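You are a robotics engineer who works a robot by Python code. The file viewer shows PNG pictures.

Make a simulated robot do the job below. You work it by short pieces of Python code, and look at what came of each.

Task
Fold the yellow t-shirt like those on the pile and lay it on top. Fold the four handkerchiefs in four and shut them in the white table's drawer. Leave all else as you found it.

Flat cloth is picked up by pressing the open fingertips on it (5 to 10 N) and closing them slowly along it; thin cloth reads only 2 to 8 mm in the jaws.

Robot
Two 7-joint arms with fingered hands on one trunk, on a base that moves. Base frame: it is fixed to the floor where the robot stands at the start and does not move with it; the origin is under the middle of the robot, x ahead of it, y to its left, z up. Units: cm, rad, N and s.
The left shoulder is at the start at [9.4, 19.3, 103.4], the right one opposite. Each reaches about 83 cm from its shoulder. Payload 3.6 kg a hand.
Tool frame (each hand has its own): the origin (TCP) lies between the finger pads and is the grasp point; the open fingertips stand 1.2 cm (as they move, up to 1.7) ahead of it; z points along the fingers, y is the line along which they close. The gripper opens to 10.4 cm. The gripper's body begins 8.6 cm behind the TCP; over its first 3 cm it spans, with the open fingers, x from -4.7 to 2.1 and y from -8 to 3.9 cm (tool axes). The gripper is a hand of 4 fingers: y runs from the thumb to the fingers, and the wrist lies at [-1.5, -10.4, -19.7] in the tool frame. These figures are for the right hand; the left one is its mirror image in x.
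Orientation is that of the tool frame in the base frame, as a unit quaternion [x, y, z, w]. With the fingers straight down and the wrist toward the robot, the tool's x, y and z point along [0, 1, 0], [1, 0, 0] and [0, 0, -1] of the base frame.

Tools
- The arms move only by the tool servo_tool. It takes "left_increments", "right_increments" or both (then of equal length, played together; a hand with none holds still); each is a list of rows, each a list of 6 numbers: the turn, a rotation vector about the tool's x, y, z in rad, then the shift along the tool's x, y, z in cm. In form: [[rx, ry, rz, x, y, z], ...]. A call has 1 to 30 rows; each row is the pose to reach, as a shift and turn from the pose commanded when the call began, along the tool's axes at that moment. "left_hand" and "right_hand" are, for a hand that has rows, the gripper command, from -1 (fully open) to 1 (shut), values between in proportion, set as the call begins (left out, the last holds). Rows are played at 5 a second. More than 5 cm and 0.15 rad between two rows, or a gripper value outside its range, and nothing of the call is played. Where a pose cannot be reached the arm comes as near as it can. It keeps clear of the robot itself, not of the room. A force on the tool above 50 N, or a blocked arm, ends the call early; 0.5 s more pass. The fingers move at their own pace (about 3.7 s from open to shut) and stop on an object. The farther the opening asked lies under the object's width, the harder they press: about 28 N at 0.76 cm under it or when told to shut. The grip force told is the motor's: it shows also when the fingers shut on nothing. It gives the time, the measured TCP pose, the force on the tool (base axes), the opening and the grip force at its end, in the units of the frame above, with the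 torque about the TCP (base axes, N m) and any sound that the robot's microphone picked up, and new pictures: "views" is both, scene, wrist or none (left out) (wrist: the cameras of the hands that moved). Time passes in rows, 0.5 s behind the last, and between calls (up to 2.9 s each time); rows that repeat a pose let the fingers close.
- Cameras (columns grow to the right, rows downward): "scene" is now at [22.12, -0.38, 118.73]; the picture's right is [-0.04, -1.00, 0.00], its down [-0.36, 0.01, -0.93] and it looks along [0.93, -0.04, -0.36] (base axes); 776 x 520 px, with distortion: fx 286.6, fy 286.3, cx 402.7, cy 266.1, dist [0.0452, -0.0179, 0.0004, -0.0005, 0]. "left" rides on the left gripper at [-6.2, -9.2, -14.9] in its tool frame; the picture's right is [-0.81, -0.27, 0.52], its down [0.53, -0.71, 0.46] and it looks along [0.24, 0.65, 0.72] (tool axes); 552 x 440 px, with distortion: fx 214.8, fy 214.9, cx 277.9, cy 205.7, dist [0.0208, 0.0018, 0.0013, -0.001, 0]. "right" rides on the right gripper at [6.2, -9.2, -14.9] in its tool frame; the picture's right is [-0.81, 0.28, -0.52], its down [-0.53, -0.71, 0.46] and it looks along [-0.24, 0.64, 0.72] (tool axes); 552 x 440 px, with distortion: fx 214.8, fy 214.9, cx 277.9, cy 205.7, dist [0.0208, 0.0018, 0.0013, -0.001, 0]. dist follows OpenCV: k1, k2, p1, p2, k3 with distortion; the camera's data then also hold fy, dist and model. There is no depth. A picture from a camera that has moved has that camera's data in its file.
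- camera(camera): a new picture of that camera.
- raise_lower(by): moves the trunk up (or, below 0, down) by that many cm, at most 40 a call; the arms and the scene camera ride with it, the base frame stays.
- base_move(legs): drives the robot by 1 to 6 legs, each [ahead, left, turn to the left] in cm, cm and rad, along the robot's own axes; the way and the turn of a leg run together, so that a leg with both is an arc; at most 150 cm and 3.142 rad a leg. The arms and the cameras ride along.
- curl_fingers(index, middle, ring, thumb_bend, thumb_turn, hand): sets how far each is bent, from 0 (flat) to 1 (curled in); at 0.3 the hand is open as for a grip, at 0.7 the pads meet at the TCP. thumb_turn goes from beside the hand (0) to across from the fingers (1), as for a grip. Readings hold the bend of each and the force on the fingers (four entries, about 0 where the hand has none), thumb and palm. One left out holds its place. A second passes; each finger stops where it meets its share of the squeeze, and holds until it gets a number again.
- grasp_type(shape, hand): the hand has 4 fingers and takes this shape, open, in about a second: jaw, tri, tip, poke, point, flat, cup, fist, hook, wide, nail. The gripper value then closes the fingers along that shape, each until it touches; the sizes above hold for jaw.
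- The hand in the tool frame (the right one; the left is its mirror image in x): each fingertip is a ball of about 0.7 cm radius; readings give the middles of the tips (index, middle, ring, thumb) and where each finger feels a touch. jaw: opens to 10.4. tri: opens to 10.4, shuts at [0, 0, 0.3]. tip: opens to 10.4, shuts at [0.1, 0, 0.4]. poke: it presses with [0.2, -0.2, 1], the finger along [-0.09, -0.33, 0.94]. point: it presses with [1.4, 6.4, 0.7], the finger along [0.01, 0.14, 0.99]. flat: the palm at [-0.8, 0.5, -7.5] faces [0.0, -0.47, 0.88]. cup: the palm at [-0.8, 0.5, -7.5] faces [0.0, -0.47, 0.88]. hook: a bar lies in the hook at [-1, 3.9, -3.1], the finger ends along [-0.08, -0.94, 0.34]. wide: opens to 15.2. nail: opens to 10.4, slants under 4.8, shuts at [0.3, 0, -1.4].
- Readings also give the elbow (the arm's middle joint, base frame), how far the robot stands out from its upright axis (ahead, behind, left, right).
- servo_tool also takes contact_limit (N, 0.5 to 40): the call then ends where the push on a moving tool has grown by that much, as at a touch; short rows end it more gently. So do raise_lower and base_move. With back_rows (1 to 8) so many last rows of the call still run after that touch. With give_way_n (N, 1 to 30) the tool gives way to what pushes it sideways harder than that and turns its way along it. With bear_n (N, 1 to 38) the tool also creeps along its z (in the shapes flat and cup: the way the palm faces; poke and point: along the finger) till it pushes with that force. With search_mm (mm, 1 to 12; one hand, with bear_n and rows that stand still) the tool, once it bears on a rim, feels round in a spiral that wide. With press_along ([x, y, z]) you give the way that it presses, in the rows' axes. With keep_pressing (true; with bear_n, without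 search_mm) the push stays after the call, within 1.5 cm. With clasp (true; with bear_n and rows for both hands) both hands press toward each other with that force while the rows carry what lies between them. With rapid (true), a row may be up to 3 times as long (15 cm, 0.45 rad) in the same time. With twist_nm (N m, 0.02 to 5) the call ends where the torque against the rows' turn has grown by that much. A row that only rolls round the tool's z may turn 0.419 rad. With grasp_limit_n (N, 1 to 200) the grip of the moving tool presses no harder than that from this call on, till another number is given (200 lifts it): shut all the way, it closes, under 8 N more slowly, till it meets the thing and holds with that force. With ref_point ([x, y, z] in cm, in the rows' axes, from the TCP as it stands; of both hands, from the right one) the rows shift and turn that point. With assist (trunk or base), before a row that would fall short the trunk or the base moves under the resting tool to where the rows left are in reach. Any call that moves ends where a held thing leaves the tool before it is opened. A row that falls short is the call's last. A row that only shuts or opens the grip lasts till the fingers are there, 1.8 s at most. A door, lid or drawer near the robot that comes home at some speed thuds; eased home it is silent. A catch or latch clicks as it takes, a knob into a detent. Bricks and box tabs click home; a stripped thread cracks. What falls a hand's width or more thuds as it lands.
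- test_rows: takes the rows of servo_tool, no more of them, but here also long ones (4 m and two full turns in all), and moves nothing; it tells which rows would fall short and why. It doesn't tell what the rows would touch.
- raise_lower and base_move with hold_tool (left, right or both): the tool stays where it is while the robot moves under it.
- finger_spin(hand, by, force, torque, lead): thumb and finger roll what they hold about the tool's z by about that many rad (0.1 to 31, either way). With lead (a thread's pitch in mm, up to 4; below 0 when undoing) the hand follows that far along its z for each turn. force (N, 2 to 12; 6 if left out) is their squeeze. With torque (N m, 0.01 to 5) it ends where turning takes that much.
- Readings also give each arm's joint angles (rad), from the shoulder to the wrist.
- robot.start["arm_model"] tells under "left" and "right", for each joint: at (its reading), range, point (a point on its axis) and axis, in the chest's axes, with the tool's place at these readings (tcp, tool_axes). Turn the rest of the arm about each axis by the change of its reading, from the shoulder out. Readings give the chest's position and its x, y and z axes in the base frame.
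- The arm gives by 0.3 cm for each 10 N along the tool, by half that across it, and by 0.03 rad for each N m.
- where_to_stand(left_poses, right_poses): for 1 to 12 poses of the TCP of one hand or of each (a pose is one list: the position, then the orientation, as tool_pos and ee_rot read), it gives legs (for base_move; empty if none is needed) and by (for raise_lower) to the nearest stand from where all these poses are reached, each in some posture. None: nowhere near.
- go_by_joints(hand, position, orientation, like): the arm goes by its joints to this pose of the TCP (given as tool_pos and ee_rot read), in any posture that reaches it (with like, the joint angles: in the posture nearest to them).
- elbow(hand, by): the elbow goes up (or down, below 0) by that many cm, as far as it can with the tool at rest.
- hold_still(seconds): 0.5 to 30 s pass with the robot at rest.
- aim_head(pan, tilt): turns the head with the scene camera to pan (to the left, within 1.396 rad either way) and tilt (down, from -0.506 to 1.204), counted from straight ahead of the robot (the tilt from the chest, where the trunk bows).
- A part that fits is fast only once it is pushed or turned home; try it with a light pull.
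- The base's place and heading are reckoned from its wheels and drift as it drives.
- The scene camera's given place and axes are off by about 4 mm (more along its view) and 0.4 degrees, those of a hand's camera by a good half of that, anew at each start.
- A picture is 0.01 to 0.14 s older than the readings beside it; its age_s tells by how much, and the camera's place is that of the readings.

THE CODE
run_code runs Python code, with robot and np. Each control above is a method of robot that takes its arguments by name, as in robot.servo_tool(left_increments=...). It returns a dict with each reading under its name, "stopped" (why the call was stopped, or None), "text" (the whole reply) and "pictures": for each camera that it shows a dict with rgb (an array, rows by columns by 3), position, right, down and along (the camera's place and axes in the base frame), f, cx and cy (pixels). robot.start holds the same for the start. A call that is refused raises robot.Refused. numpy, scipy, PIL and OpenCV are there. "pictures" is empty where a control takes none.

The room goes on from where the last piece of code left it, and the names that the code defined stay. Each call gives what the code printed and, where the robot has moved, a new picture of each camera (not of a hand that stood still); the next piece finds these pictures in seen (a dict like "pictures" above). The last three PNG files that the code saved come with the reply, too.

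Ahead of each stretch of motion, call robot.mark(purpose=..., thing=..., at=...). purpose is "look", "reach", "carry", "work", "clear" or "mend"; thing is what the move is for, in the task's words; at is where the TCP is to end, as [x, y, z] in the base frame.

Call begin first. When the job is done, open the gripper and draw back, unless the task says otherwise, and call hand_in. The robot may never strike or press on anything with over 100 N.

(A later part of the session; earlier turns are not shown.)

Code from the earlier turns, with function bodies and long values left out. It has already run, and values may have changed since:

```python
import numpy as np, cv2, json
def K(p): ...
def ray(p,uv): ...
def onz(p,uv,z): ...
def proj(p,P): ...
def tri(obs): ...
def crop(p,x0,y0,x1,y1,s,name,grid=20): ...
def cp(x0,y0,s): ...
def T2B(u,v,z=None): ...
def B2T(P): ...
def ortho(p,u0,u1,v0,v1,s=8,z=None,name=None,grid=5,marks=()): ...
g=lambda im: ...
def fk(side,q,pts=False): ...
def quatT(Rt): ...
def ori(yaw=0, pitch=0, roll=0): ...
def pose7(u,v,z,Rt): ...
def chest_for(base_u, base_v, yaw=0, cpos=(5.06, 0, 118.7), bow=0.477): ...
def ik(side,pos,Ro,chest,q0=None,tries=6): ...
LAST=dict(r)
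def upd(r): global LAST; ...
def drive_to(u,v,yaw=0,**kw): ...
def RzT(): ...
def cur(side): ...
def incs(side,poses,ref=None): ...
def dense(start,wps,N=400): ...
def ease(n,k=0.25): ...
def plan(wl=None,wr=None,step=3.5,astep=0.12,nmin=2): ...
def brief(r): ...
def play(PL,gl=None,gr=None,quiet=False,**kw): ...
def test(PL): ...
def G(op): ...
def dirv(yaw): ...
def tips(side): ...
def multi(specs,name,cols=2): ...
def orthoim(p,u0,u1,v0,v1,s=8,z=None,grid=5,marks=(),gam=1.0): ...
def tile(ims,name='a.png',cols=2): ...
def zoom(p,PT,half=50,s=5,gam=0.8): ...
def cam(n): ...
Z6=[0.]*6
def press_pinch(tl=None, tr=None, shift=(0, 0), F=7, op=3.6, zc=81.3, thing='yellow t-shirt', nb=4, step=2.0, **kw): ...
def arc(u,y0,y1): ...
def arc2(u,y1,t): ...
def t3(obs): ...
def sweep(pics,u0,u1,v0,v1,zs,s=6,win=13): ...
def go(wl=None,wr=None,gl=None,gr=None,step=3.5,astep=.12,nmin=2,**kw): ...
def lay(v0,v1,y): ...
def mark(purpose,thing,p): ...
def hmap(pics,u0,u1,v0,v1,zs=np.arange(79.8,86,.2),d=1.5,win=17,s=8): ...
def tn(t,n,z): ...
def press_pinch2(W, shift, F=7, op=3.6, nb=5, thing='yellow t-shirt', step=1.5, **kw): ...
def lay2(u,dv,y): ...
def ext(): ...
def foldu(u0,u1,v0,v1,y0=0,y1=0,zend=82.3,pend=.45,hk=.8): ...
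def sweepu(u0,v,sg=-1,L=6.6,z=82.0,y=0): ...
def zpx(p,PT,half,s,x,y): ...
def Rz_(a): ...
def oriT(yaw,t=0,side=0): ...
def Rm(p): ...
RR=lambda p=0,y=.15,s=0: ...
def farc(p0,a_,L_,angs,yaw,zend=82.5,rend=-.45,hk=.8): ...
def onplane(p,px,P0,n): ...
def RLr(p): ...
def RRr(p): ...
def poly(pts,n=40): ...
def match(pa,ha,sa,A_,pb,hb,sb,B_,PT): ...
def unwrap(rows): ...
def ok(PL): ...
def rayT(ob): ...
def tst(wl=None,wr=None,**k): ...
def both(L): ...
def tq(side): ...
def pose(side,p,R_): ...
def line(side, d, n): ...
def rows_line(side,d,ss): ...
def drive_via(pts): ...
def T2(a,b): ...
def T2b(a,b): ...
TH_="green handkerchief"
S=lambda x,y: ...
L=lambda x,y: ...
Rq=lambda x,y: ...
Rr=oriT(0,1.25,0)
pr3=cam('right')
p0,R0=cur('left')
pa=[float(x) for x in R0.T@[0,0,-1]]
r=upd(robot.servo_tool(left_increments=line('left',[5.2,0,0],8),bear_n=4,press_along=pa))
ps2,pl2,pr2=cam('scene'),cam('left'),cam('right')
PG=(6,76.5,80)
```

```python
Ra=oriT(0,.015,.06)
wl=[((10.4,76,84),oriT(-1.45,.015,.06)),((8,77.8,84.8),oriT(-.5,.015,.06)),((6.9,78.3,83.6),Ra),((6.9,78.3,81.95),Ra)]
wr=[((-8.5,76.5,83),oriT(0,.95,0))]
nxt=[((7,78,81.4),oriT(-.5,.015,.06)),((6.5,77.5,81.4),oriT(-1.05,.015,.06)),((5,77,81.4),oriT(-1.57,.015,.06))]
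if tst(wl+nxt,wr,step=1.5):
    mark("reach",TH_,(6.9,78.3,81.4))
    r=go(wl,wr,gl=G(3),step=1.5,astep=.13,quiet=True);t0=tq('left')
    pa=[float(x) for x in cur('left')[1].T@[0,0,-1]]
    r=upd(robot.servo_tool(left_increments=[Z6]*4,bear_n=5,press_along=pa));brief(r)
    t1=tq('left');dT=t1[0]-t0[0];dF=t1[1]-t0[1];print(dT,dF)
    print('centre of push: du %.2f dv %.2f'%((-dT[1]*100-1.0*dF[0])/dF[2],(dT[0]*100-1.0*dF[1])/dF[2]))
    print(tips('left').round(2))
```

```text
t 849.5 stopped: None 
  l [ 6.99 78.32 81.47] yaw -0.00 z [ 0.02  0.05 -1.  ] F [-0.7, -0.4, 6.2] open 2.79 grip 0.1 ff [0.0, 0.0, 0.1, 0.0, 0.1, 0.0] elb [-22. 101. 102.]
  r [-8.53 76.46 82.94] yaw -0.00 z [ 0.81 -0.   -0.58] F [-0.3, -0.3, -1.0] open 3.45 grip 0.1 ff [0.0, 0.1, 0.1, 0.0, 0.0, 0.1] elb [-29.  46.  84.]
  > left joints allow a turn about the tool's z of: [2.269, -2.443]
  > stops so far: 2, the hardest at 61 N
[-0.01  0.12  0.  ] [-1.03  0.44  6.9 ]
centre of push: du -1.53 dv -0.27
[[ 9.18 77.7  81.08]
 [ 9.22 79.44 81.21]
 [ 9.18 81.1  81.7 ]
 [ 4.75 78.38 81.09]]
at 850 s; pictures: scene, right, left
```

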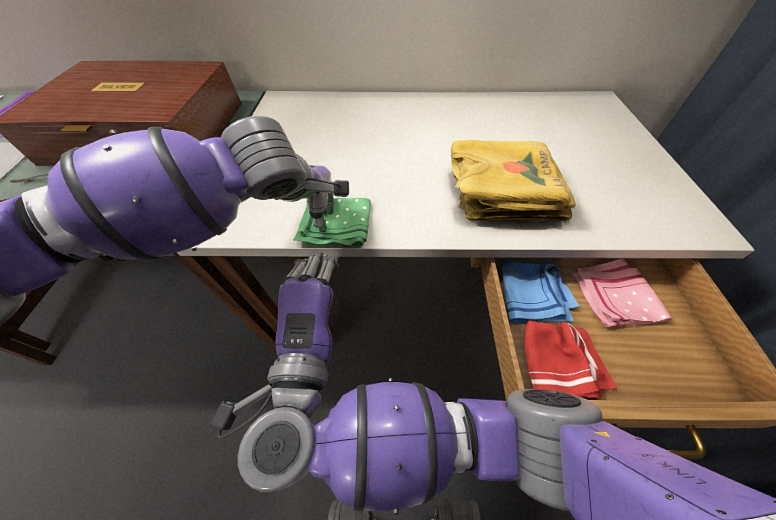

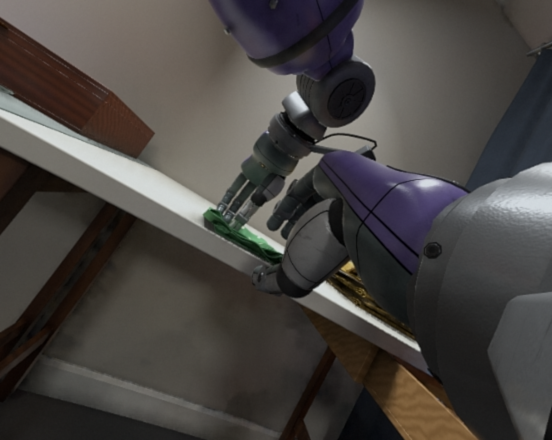

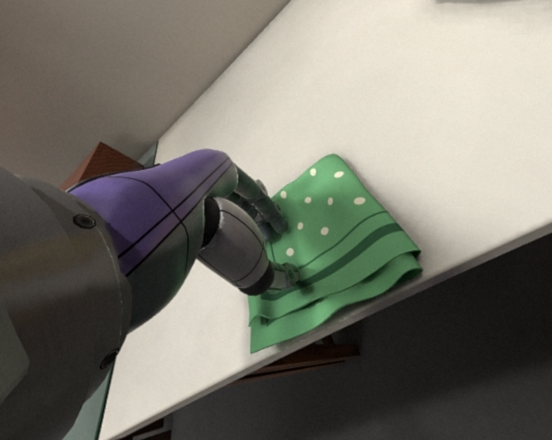

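```python
z0=cur('left')[0][2]
nxt=[((8.6,78.2,z0),oriT(-.35,.003,.06)),((9.3,78,z0),oriT(-.9,.003,.06)),((8,77.7,z0),oriT(-1.45,.003,.06)),((4.9,77.5,z0),oriT(-1.57,.003,.06))]
PL=plan(nxt,None,step=1,astep=.12);print(len(PL['left']))
if ok(PL) and len(PL['left'])<=30:
    mark("carry",TH_,(4.9,77.5,81.4))
    r=upd(robot.servo_tool(left_increments=incs('left',PL['left']),bear_n=5,press_along=pa,keep_pressing=True));brief(r)
    ps2,pl2,pr2=cam('scene'),cam('left'),cam('right')
    PG=(1,77.5,80)
    tile([zoom(ps2,PG,50,6),zoom(pl2,PG,100,3),zoom(pr2,PG,75,4,.6)],'b.png',3)
    tile([orthoim(p,-10,15,65,89,24,z=80.5) for p in(ps2,pl2)],'c.png',2)
```

```text
19
t 853.8 stopped: None 
  l [ 4.97 77.53 81.45] yaw -1.57 z [ 0.06 -0.   -1.  ] F [2.5, -0.2, 6.5] open 2.82 grip 0.1 ff [0.1, 0.0, 0.0, 0.0, 0.1, 0.1] elb [-21. 100. 102.]
  r [-8.51 76.45 82.94] yaw -0.01 z [ 0.81 -0.   -0.58] F [-0.3, -0.3, -1.0] open 3.45 grip 0.1 ff [0.0, 0.1, 0.1, 0.0, 0.1, 0.0] elb [-29.  46.  84.]
  > left joints allow a turn about the tool's z of: [1.92, -3.84]
  > stops so far: 2, the hardest at 61 N
at 854 s; pictures: scene, left, b.png, c.png
```

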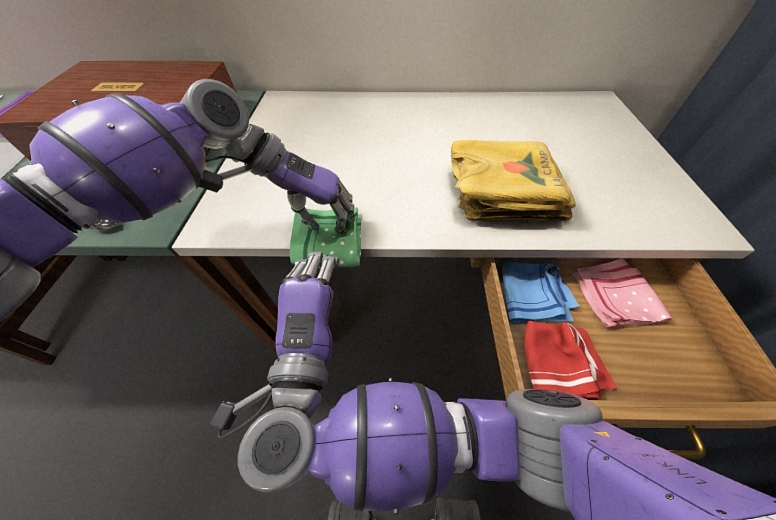

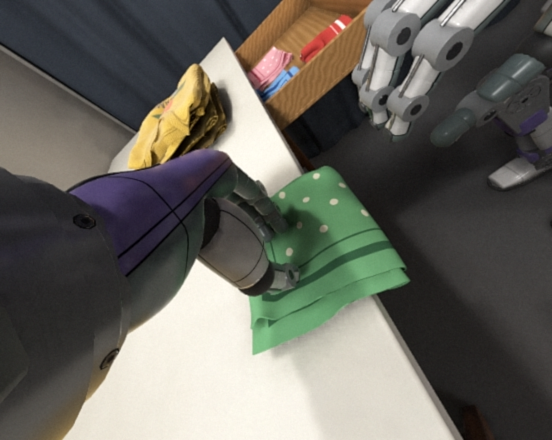

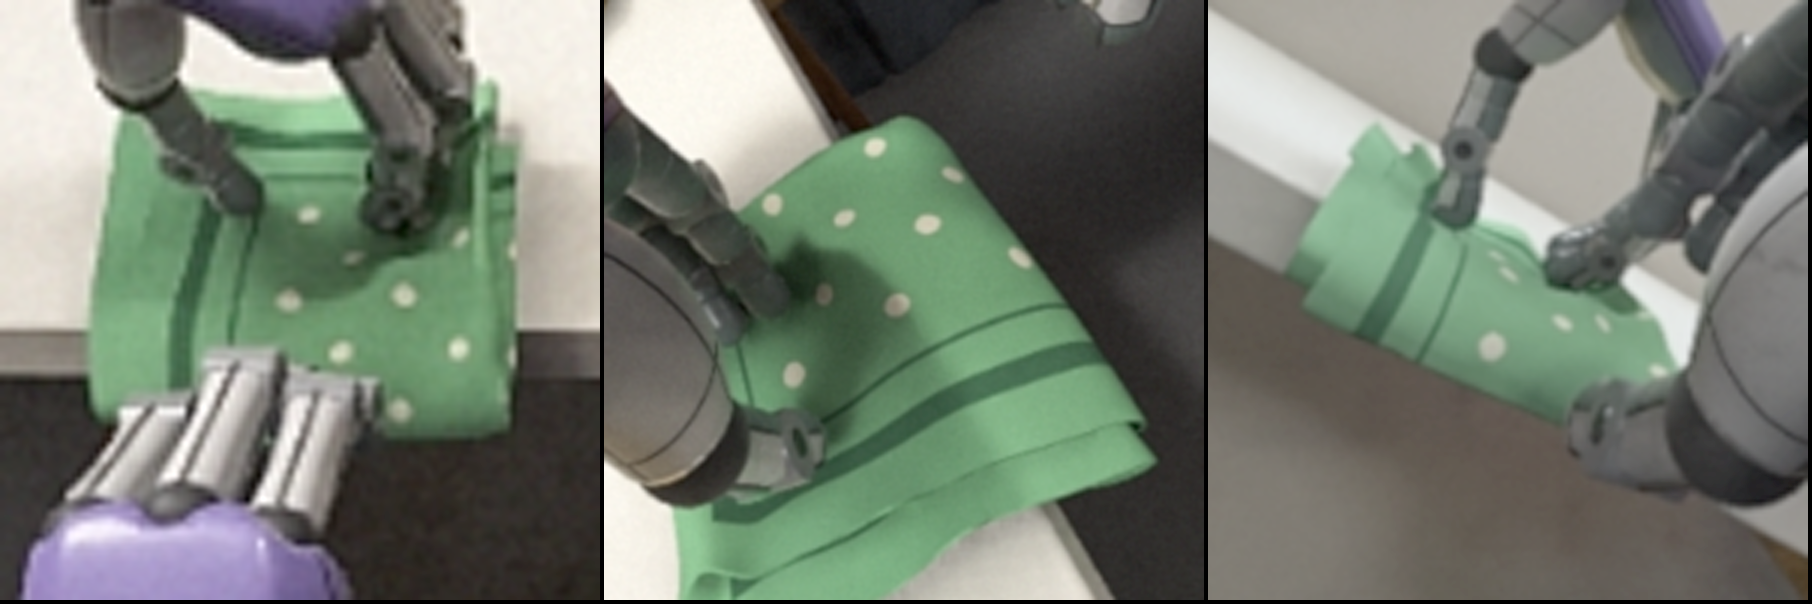

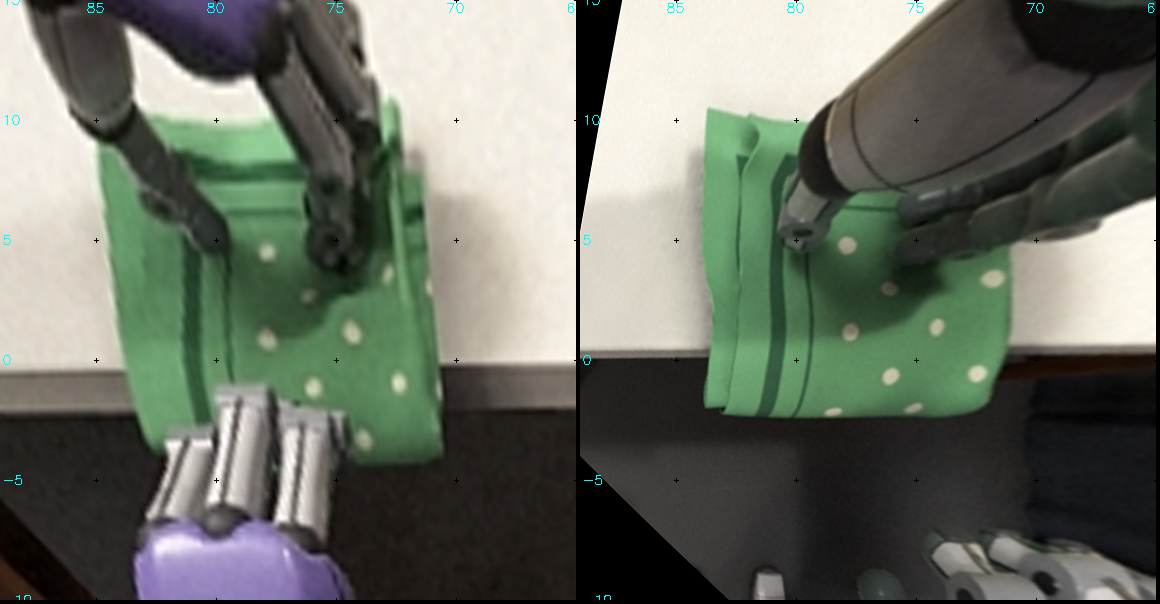

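```python
S=lambda x,y:zpx(ps2,PG,50,6,x,y);L=lambda x,y:zpx(pl2,PG,100,3,x-604,y);Rq=lambda x,y:zpx(pr2,PG,75,4,x-1208,y)
print('fold left',t3([L(1143,425),Rq(1305,307)]),'inner',t3([L(1157,460),Rq(1288,272)]),'right',t3([S(508,432),L(910,118)]))
Rr=oriT(0,1.1,0)
wr=[((-6,77,80.3),oriT(0,1.05,0)),((-3,77.4,79.3),Rr),((.1,77.4,79.2),Rr)]
mark("reach",TH_,(-1.2,77.4,80.2))
r=upd(robot.elbow(hand='right',by=7));print(B2T(r['right_elbow']).round(0))
r=go(None,wr,gr=G(4.6),step=1.4,astep=.06);print(tips('right').round(1))
pr3=cam('right')
if not r['stopped']:
    key=np.array([[0,.1,79.2],[.5,-.9,79.8],[1,-1.25,80.25]])
    PL={'right':[(np.array([np.interp(t,key[:,0],key[:,1]),77.4,np.interp(t,key[:,0],key[:,2])]),Rr) for t in np.minimum(1,np.arange(1,10)/8)]}
    mark("work",TH_,(-1.25,77.4,80.25))
    r=play(PL,None,1);print(tips('right').round(1))
    ps2,pl2,pr2=cam('scene'),cam('left'),cam('right')
    tile([zoom(pr3,(-1,78,79),75,4,.5),zoom(pr2,(-1,78,79),75,4,.5),zoom(pl2,(-1,77,80),100,3,.7)],'b.png',3)
```

```text
fold left (array([-2.21, 82.52, 77.87]), [0.06, 0.06]) inner (array([-2.01, 83.38, 78.38]), [0.03, 0.03]) right (array([-2.25, 70.77, 78.49]), [0.39, 0.39])
[-21.  48.  91.]
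t 857.6 stopped: None 
  l [ 4.92 77.55 81.48] yaw -1.57 z [ 0.06 -0.   -1.  ] F [1.5, 0.2, 5.8] open 2.61 grip 0.2 ff [0.0, 0.0, 0.0, 0.1, 0.1, 0.1] elb [-21. 100. 102.]
  r [ 0.07 77.42 79.19] yaw 0.00 z [ 0.89 -0.   -0.46] F [-0.2, -0.2, -0.8] open 4.5 grip 0.0 ff [0.0, 0.0, 0.0, 0.1, 0.0, 0.0] elb [-25.  48.  87.]
  > right joints allow a turn about the tool's z of: [0.873, -2.618]
  > stops so far: 2, the hardest at 61 N
[[ 1.8 78.  81.7]
 [ 1.8 76.3 81.7]
 [ 1.4 74.6 81.9]
 [-1.1 77.5 76.2]]
t 859.9 stopped: None 
  l [ 4.87 77.52 81.45] yaw -1.57 z [ 0.06 -0.   -1.  ] F [-0.2, -0.5, 4.8] open 2.91 grip 0.0 ff [0.0, 0.0, 0.1, 0.1, 0.0, 0.0] elb [-21. 100. 102.]
  r [-1.3  77.42 80.36] yaw -0.01 z [ 0.89  0.01 -0.45] F [0.1, -0.4, 2.4] open 0.09 grip 9.3 ff [0.1, 0.0, 0.0, 0.0, 0.1, 0.0] elb [-26.  48.  86.]
  > right joints allow a turn about the tool's z of: [0.873, -2.967]
  > stops so far: 2, the hardest at 61 N
[[-0.3 78.  81.4]
 [-0.3 76.4 81.2]
 [-0.9 74.5 80.6]
 [-1.3 77.4 79.6]]
at 860 s; pictures: scene, right, b.png
```

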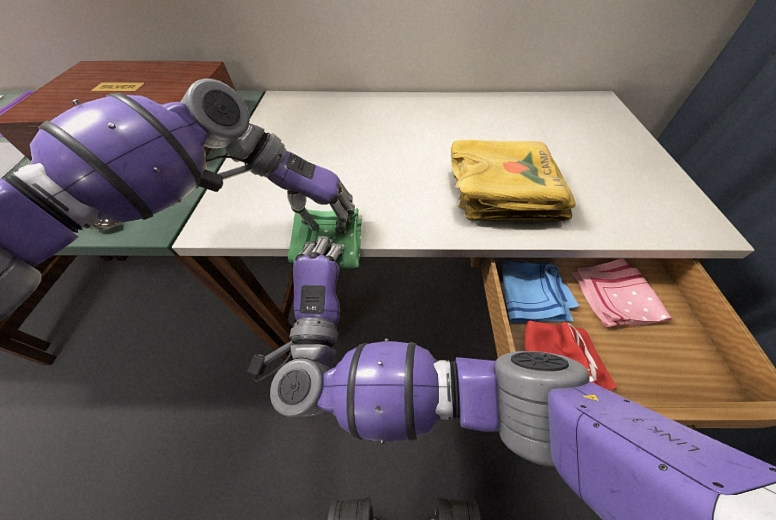

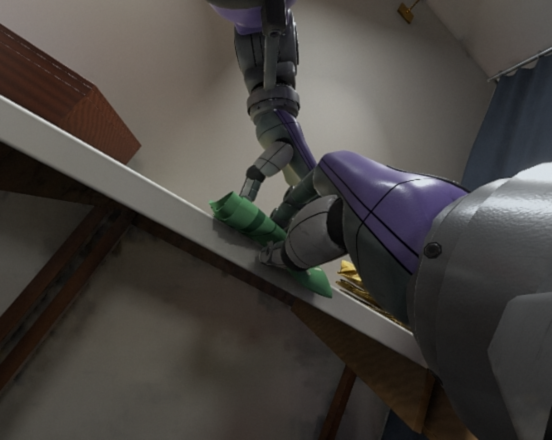

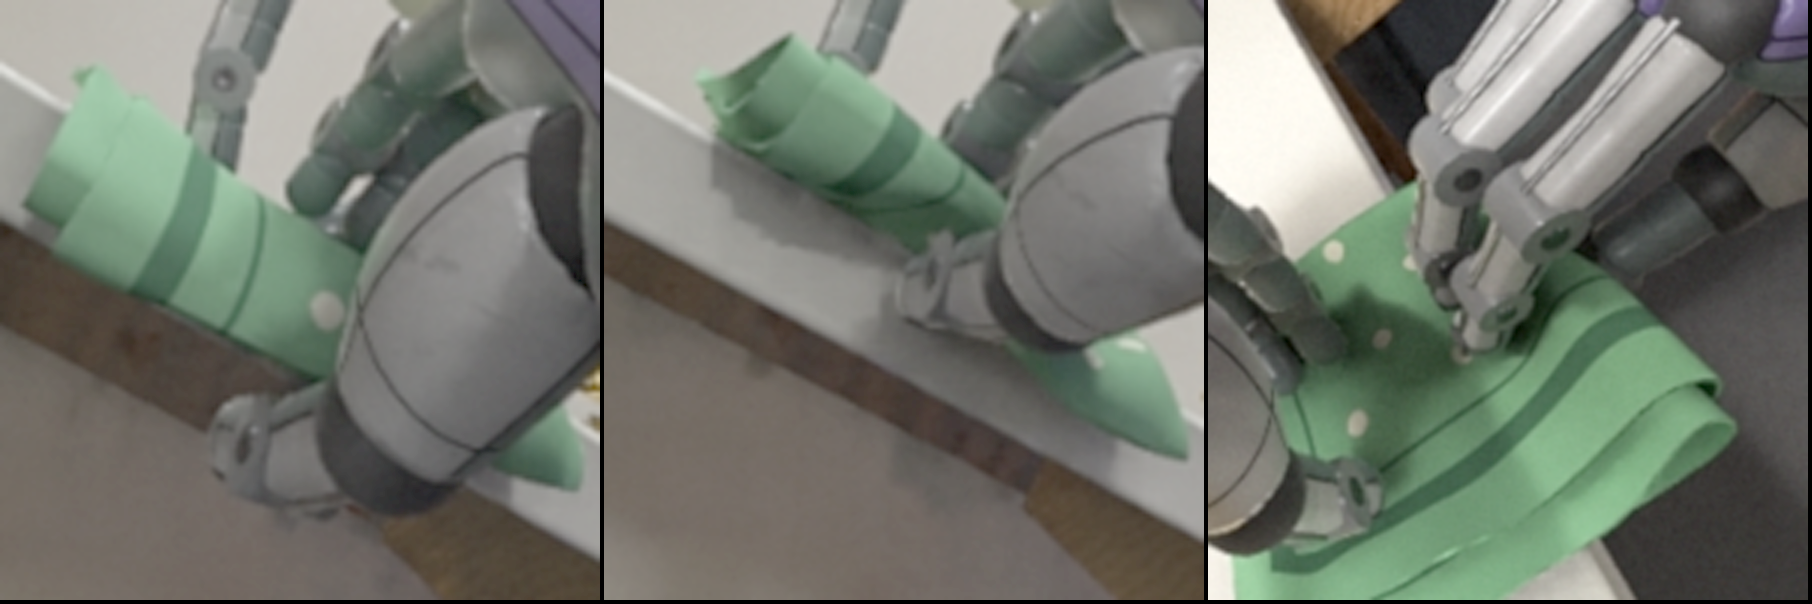

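```python
MEND=False
p0,R0=cur('left')
mark("clear",TH_,(3,92,92))
r=go([(p0+[0,.3,3],R0),((5,83,88),oriT(-1.5,0,.05))],None,step=2,quiet=True);print(r['right_gripper_force'])
wl=[((2,95,93),oriT(-1.2,.1,0))]
wr=[((-1.3,77.4,83),oriT(0,1.0,0)),((0,76,89),oriT(0,.7,0)),((2,73,94),oriT(-.1,.35,0))]
mark("carry",TH_,(2,73,94))
r=go(wl,wr,step=1.8,astep=.09)
ps2,pl2,pr2=cam('scene'),cam('left'),cam('right')
PG=(2,73,89)
tile([zoom(ps2,PG,60,5),zoom(pl2,PG,75,4),zoom(pr2,PG,100,3,.6)],'b.png',3)
```

```text
28.1
t 864.9 stopped: None 
  l [ 2.02 95.03 93.04] yaw -1.20 z [ 0.04 -0.09 -0.99] F [0.2, -0.2, -0.9] open 2.97 grip 0.0 ff [0.1, 0.1, 0.0, 0.1, 0.0, 0.0] elb [-30. 109. 107.]
  r [ 2.03 73.02 93.99] yaw -0.10 z [ 0.35 -0.03 -0.94] F [-0.2, -0.1, -1.0] open 0.06 grip 27.9 ff [0.0, 0.0, 0.0, 0.0, 0.0, 0.0] elb [-16.  47.  97.]
  > left joints allow a turn about the tool's z of: [1.92, -4.014]
  > right joints allow a turn about the tool's z of: [0.524, -3.491]
  > stops so far: 2, the hardest at 61 N
at 865 s; pictures: scene, right, left, b.png
```

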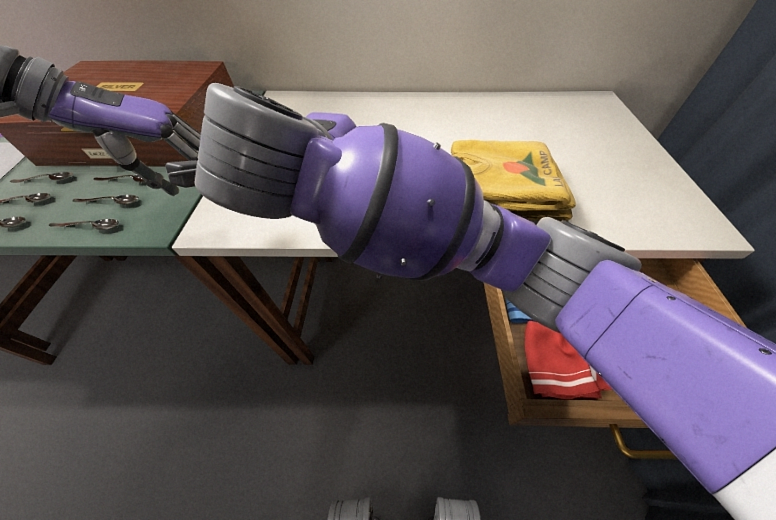

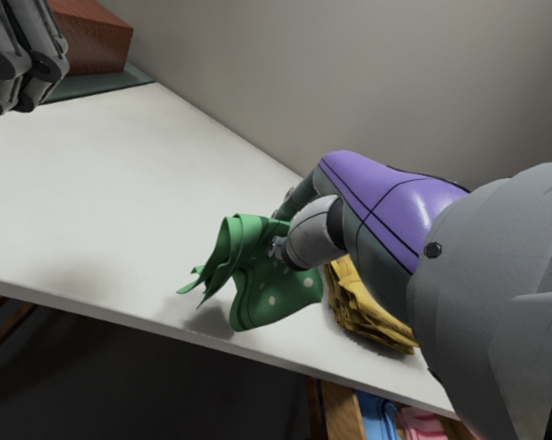

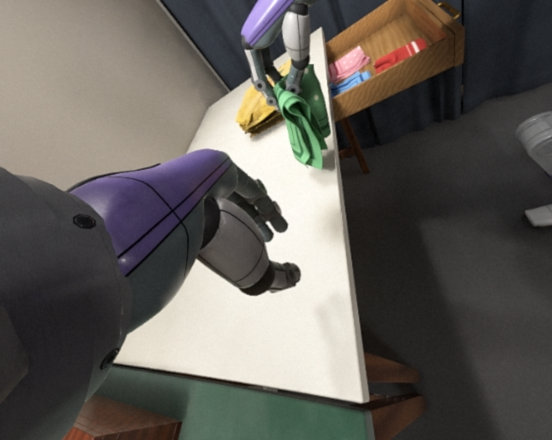

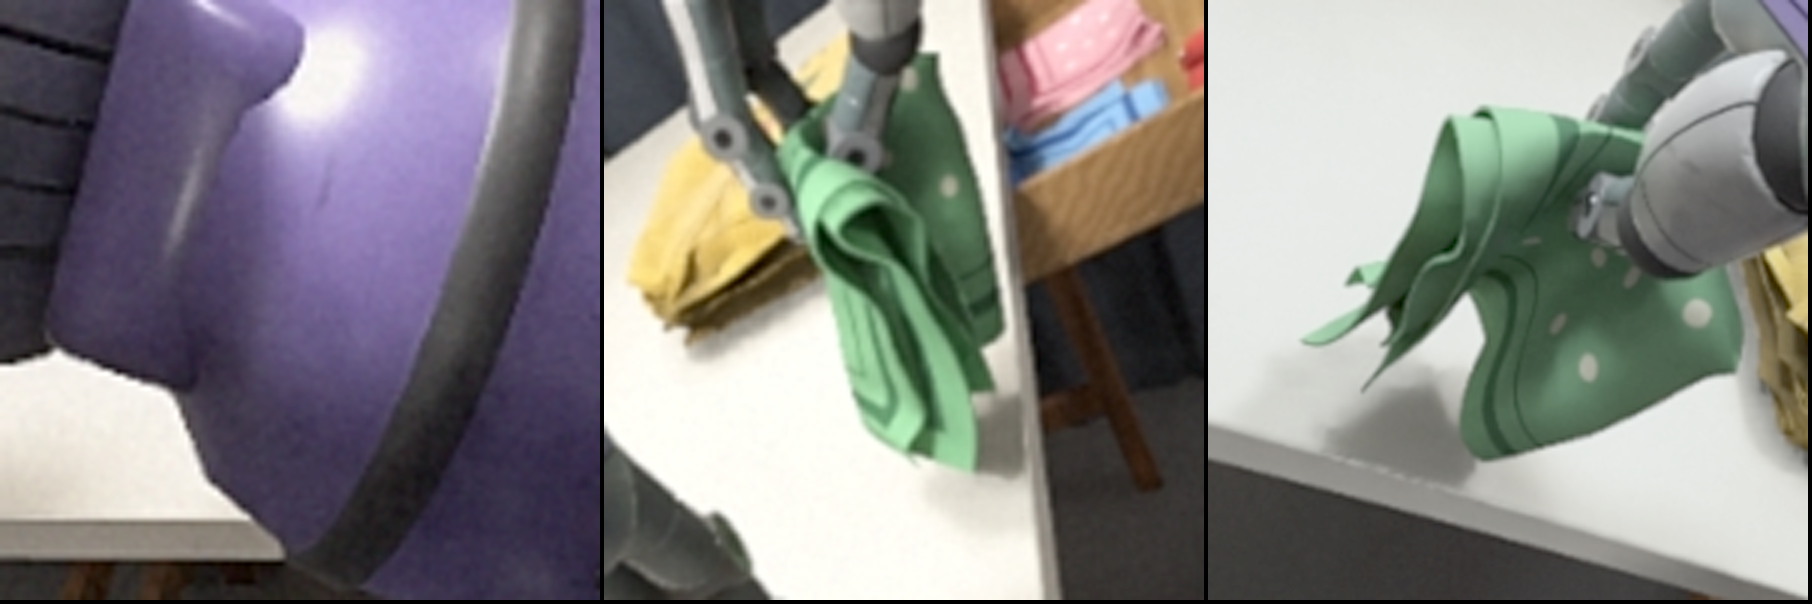

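```python
mark("carry",TH_,(-9,57,94))
r=drive_to(-63,46.5,yaw=.016);brief(r)
ps2=cam('scene')
for yw in(-1.57,-1.3,1.57):
    sg=-np.sign(yw)
    va,vb=(12,22) if sg>0 else (25,16)
    wr=[((-13,42,91),oriT(yw*.3,.2,0)),((-16,25,87),oriT(yw*.8,.05,0)),((-16.7,va,83),oriT(yw,0,0)),((-16.7,(va+vb)/2,77),oriT(yw,.15,0)),((-16.7,vb,73.3),oriT(yw,.45,0))]
    print(yw,tst(None,wr,step=2.5))
```

```text
base [-62.55  46.32] 0.01 None
t 867.8 stopped: None 
  l [-8.61 79.12 93.01] yaw -1.20 z [ 0.04 -0.09 -0.99] F [0.4, -0.5, -1.0] open 2.97 grip 0.1 ff [0.0, 0.1, 0.1, 0.1, 0.0, 0.0] elb [-40.  93. 107.]
  r [-8.69 57.13 93.96] yaw -0.10 z [ 0.35 -0.04 -0.94] F [-0.3, -0.3, -0.7] open 0.06 grip 27.8 ff [0.0, 0.0, 0.1, 0.0, 0.0, 0.0] elb [-27.  31.  97.]
  > stops so far: 2, the hardest at 61 N
-1.57 True
-1.3 True
1.57 True
at 868 s; pictures: scene, right, left
```

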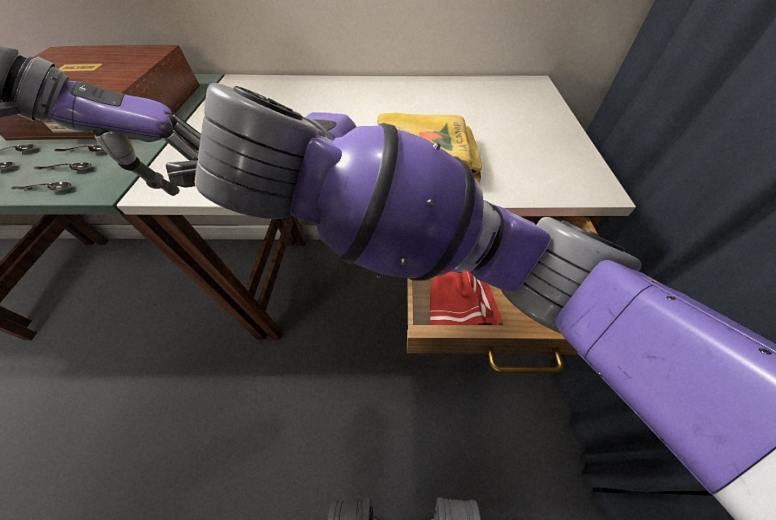

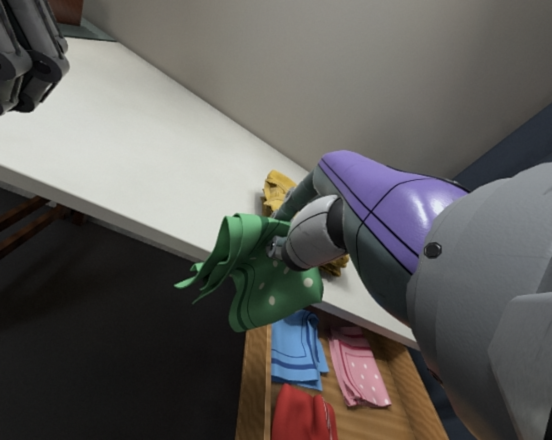

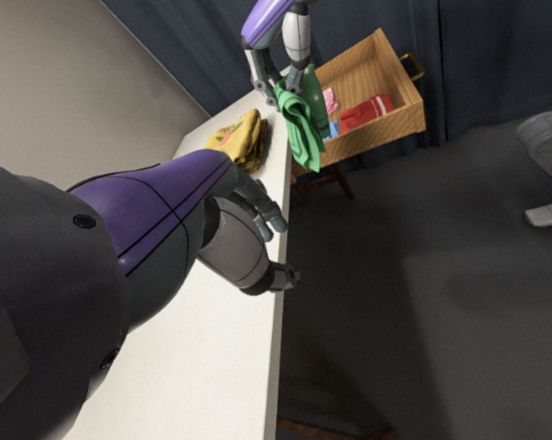

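```python
wr=[((-13,42,91.5),oriT(-.5,.25,0)),((-16,24,88.5),oriT(-1.25,.15,0)),((-16.5,14,85),oriT(-1.57,.12,0))]
mark("carry",TH_,(-16.5,14,85))
r=go(None,wr,step=2.6,astep=.11);print(ext())
```

```text
t 873.4 stopped: None 
  l [-8.62 79.12 92.98] yaw -1.20 z [ 0.04 -0.09 -0.99] F [0.5, -0.5, -0.9] open 2.97 grip 0.1 ff [0.1, 0.0, 0.1, 0.0, 0.0, 0.0] elb [-40.  93. 107.]
  r [-16.49  14.02  85.02] yaw -1.57 z [-0.   -0.12 -0.99] F [-0.2, -0.1, -0.5] open 0.06 grip 28.0 ff [0.1, 0.1, 0.1, 0.0, 0.0, 0.0] elb [-33.   5. 115.]
  > right joints allow a turn about the tool's z of: [0.349, -5.236]
  > stops so far: 2, the hardest at 61 N
-3.7
at 873 s; pictures: scene, right
```

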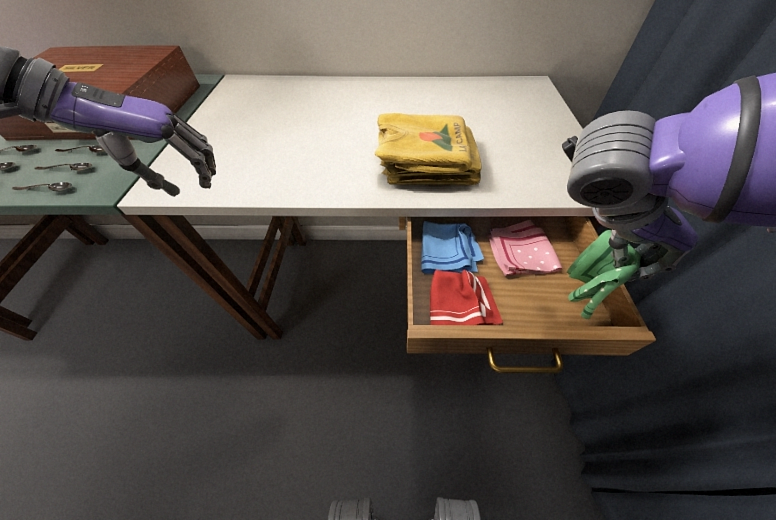

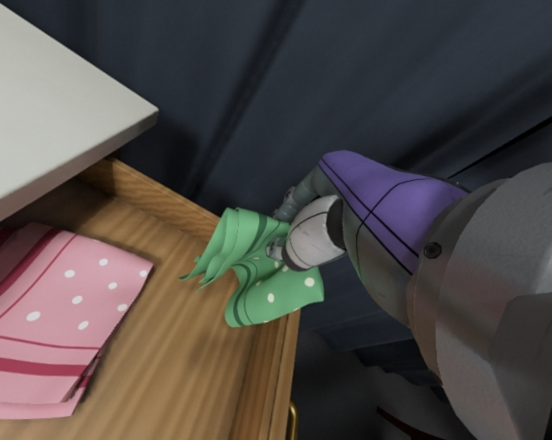

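```python
ps2,pl2,pr2=cam('scene'),cam('left'),cam('right')
PG=(-16.5,14,79)
tile([zoom(ps2,PG,75,4),zoom(pr2,PG,100,3,.7),zoom(pl2,PG,50,6)],'b.png',3)
```

```text
at 874 s; pictures: b.png
```

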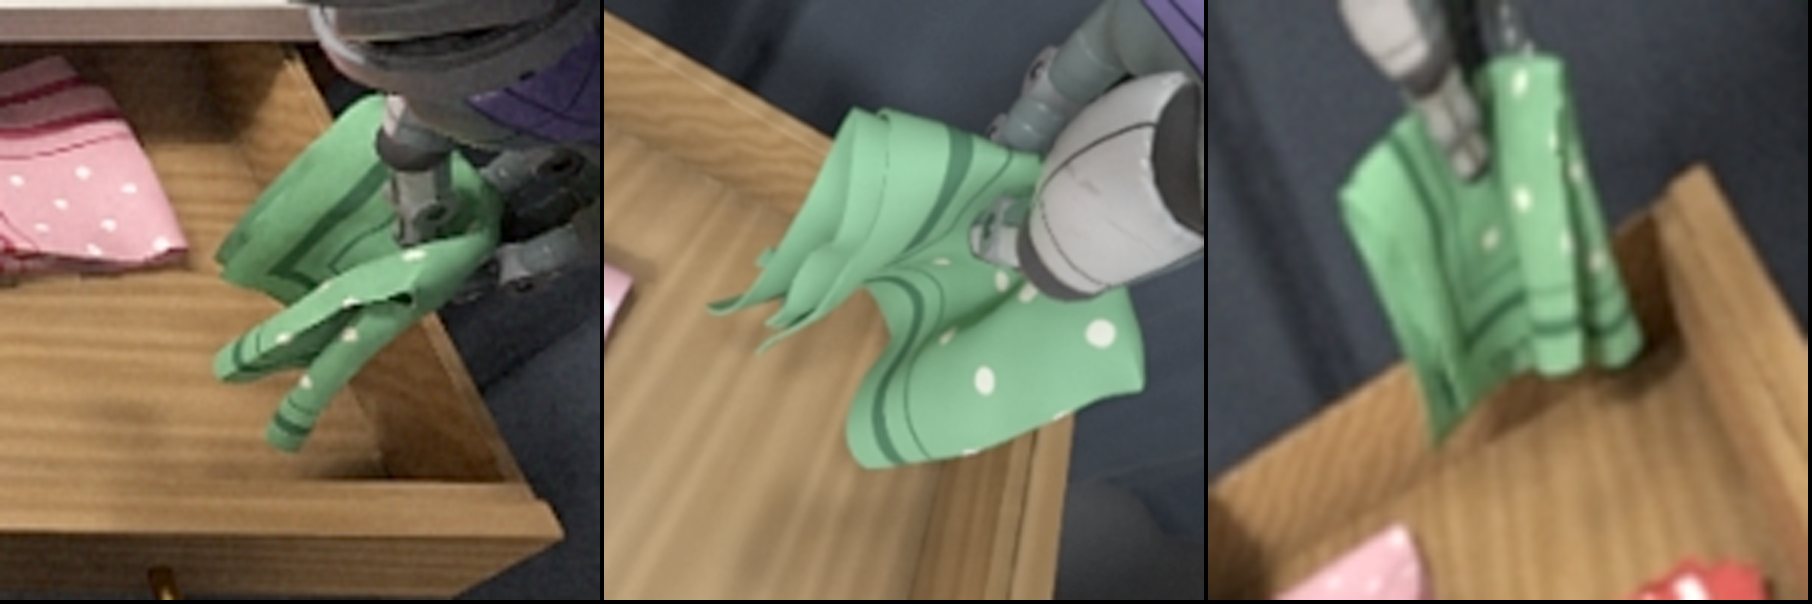

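```python
S=lambda x,y:zpx(ps2,PG,75,4,x,y);Rq=lambda x,y:zpx(pr2,PG,100,3,x-604,y);L=lambda x,y:zpx(pl2,PG,50,6,x-1208,y)
print('near wing lower half',t3([S(226,378),Rq(865,462),L(1555,372)]))
print('near wing top half',t3([S(285,447),L(1625,365)]))
print('far wing',t3([S(219,262),Rq(712,310),L(1437,445)]))
print('far top',t3([S(375,98),Rq(858,112),L(1345,195)]))
print('near top',t3([S(410,298),Rq(1140,388),L(1530,62)]))
tile([orthoim(p,-30,8,4,50,18,z=71.3) for p in(ps2,pr2)],'c.png',2)
for pt in(-.25,-.4):
    wr=[((-16.6,21,84),oriT(-1.57,.05)),((-16.6,21,81.5),oriT(-1.57,-.05)),((-16.6,18,77.5),oriT(-1.57,pt*.6)),((-16.6,14.5,73.4),oriT(-1.57,pt))]
    print(pt,tst(None,wr,step=1.5))
```

```text
near wing lower half (array([-18.07,  17.37,  76.27]), [0.92, 0.69, 0.78])
near wing top half (array([-20.4 ,  13.2 ,  73.15]), [0.23, 0.23])
far wing (array([-11.52,  14.93,  75.21]), [0.58, 0.59, 0.18])
far top (array([-11.46,  13.82,  86.59]), [0.36, 0.48, 0.16])
near top (array([-20.52,  16.63,  86.96]), [0.95, 0.71, 1.01])
-0.25 True
-0.4 True
at 874 s; pictures: scene, c.png
```

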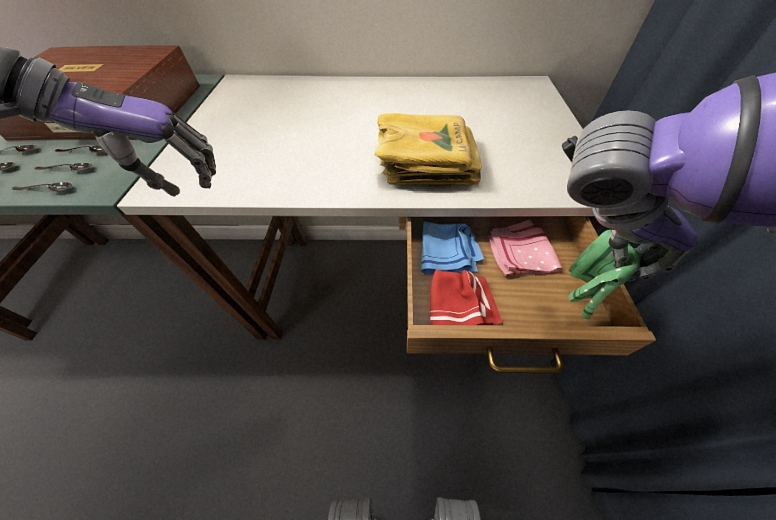

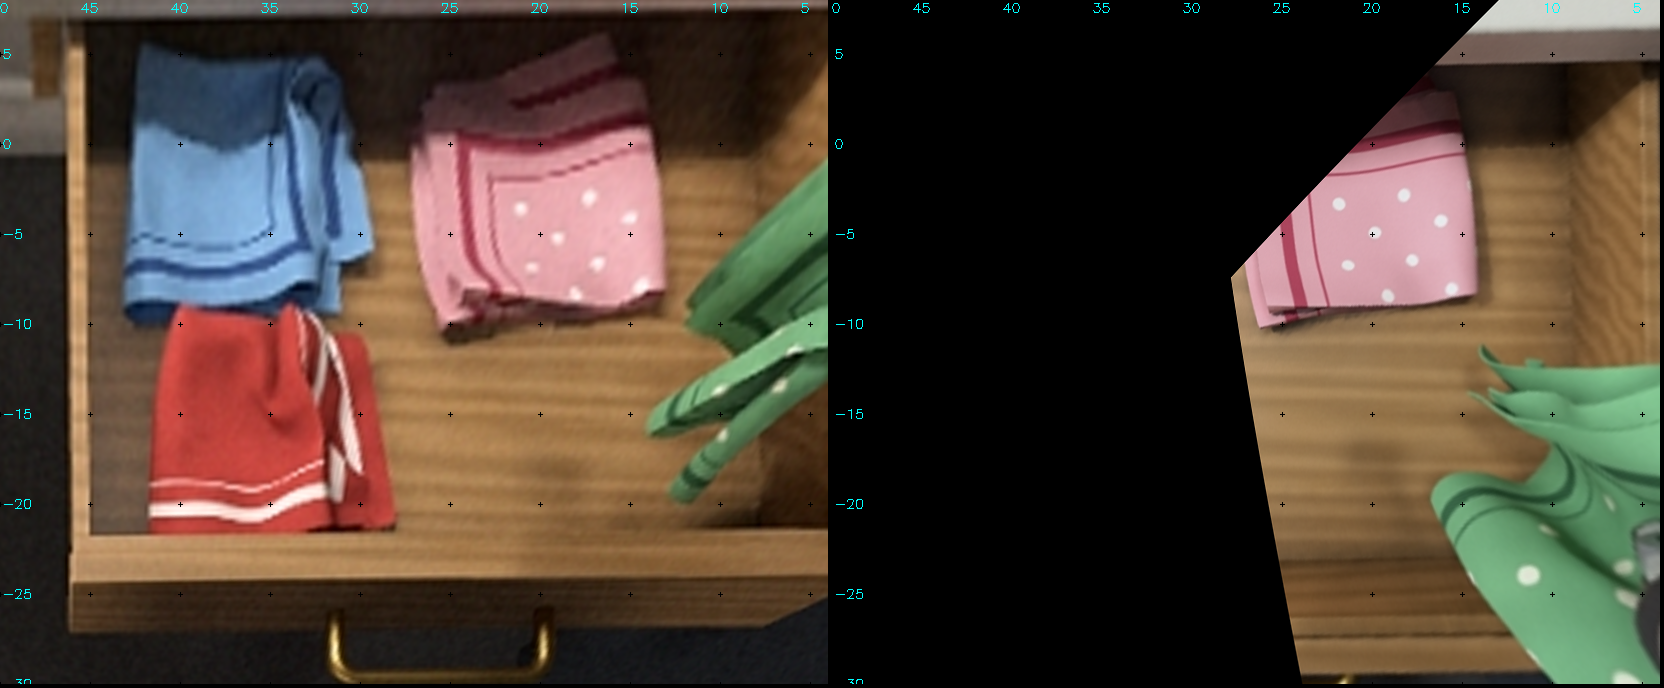

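```python
wr=[((-16.3,22,85),oriT(-1.57,.06)),((-16.3,25.3,83.6),oriT(-1.57,0))]
mark("carry",TH_,(-16.3,13.8,73.6))
r=go(None,wr,step=2,quiet=True)
wr=[((-16.3,22.3,81.2),oriT(-1.57,-.08)),((-16.3,17.7,77.4),oriT(-1.57,-.2)),((-16.3,14,73.8),oriT(-1.57,-.3))]
r=go(None,wr,step=1.2,astep=.06);print(ext())
ps2,pl2,pr2=cam('scene'),cam('left'),cam('right')
PG=(-16.5,18,73)
tile([zoom(ps2,PG,60,5),zoom(pr2,PG,150,2,.7),zoom(pl2,PG,50,6)],'b.png',3)
tile([orthoim(p,-28,-3,5,32,24,z=71.8) for p in(ps2,pr2)],'c.png',2)
```

```text
t 879.7 stopped: None 
  l [-8.65 79.22 92.98] yaw -1.20 z [ 0.04 -0.09 -0.99] F [0.5, -0.7, -0.8] open 2.97 grip 0.0 ff [0.0, 0.0, 0.0, 0.0, 0.1, 0.0] elb [-40.  93. 107.]
  r [-16.28  14.24  73.89] yaw -1.57 z [ 0.    0.29 -0.96] F [-2.0, 5.6, 2.5] open 0.03 grip 28.3 ff [0.0, 6.8, 0.0, 0.0, 0.0, 0.0] elb [-36.   2. 110.]
  > right joints allow a turn about the tool's z of: [1.571, -1.571]
  > stops so far: 2, the hardest at 61 N
-6.7
at 880 s; pictures: scene, right, b.png, c.png
```

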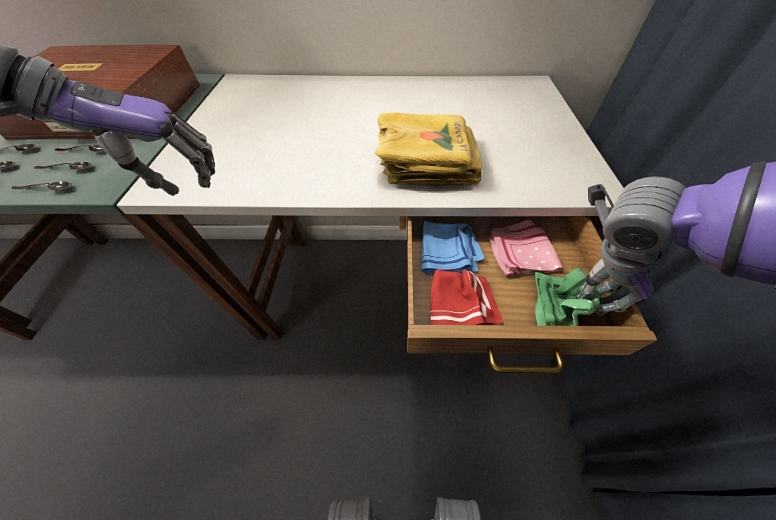

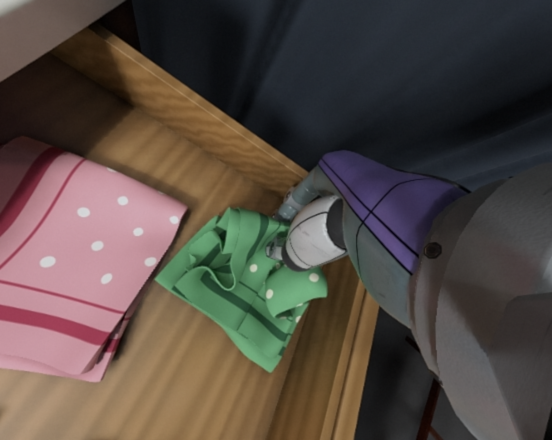

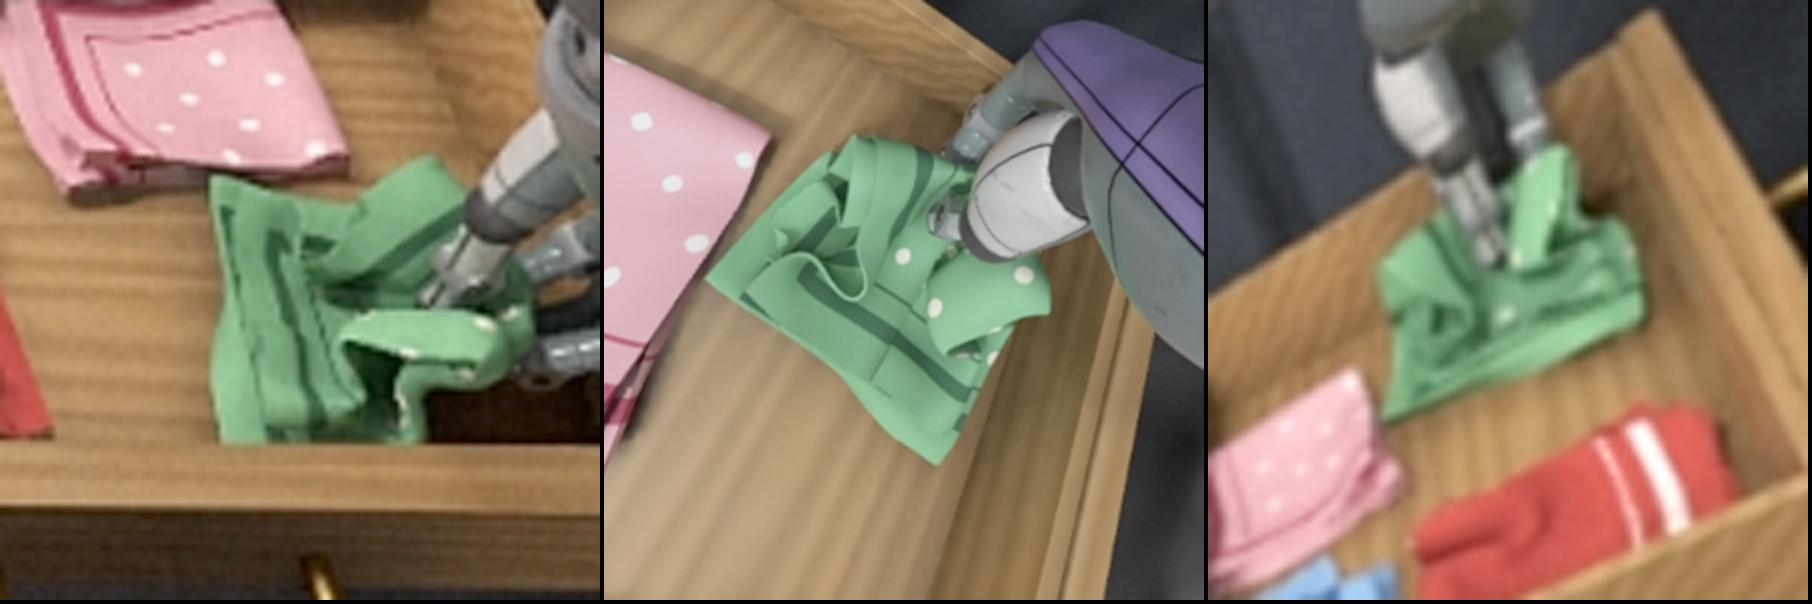

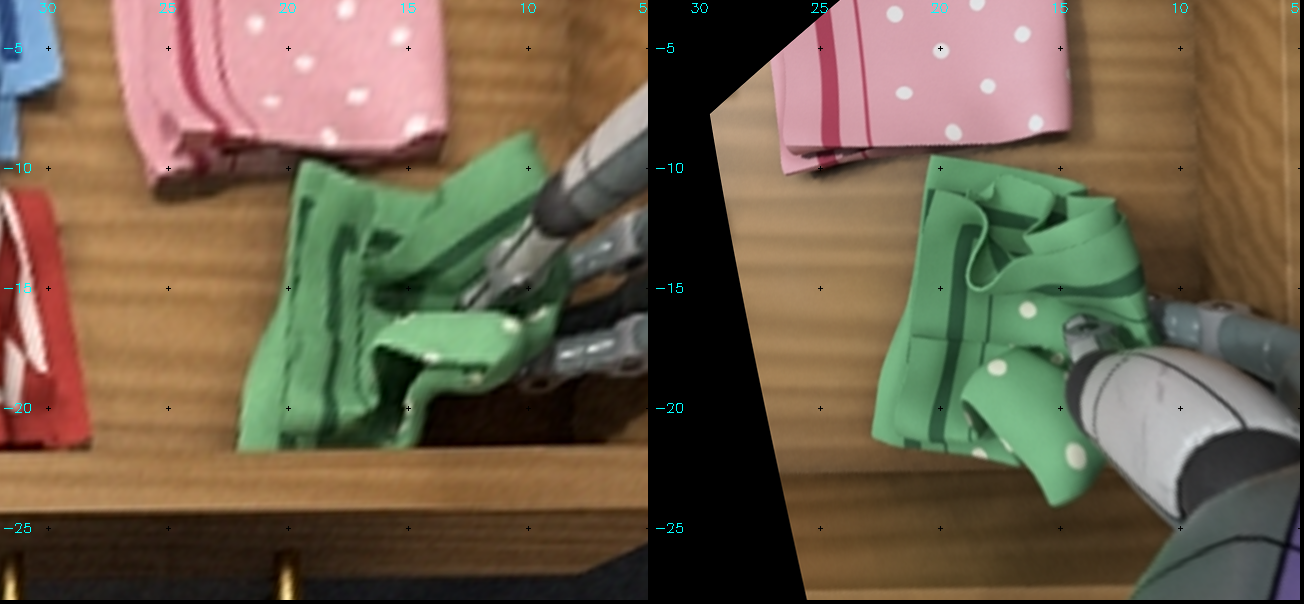

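```python
for pt in(-.6,-.8,-.95):
    wr=[((-16.3,16,79),oriT(-1.57,-.35)),((-16.3,18,83.5),oriT(-1.57,-.45)),((-16.3,21,82),oriT(-1.57,pt)),((-16.3,15.5,75.8),oriT(-1.57,pt))]
    print(pt,tst(None,wr,step=1.5))
print(LAST['right_joint angles']);print(robot.start['arm_model']['right']['range'])
```

```text
-0.6 True
-0.8 True
-0.95 True
[2.154, 1.052, -2.122, 1.854, 1.192, -1.335, 2.506]
[[-1.15192, 2.96706], [-0.40143, 2.56563], [-2.56563, 2.56563], [0.03491, 2.51327], [-2.86234, 2.86234], [-2.00713, 2.00713], [-3.00197, 3.00197]]
at 880 s; pictures: scene
```

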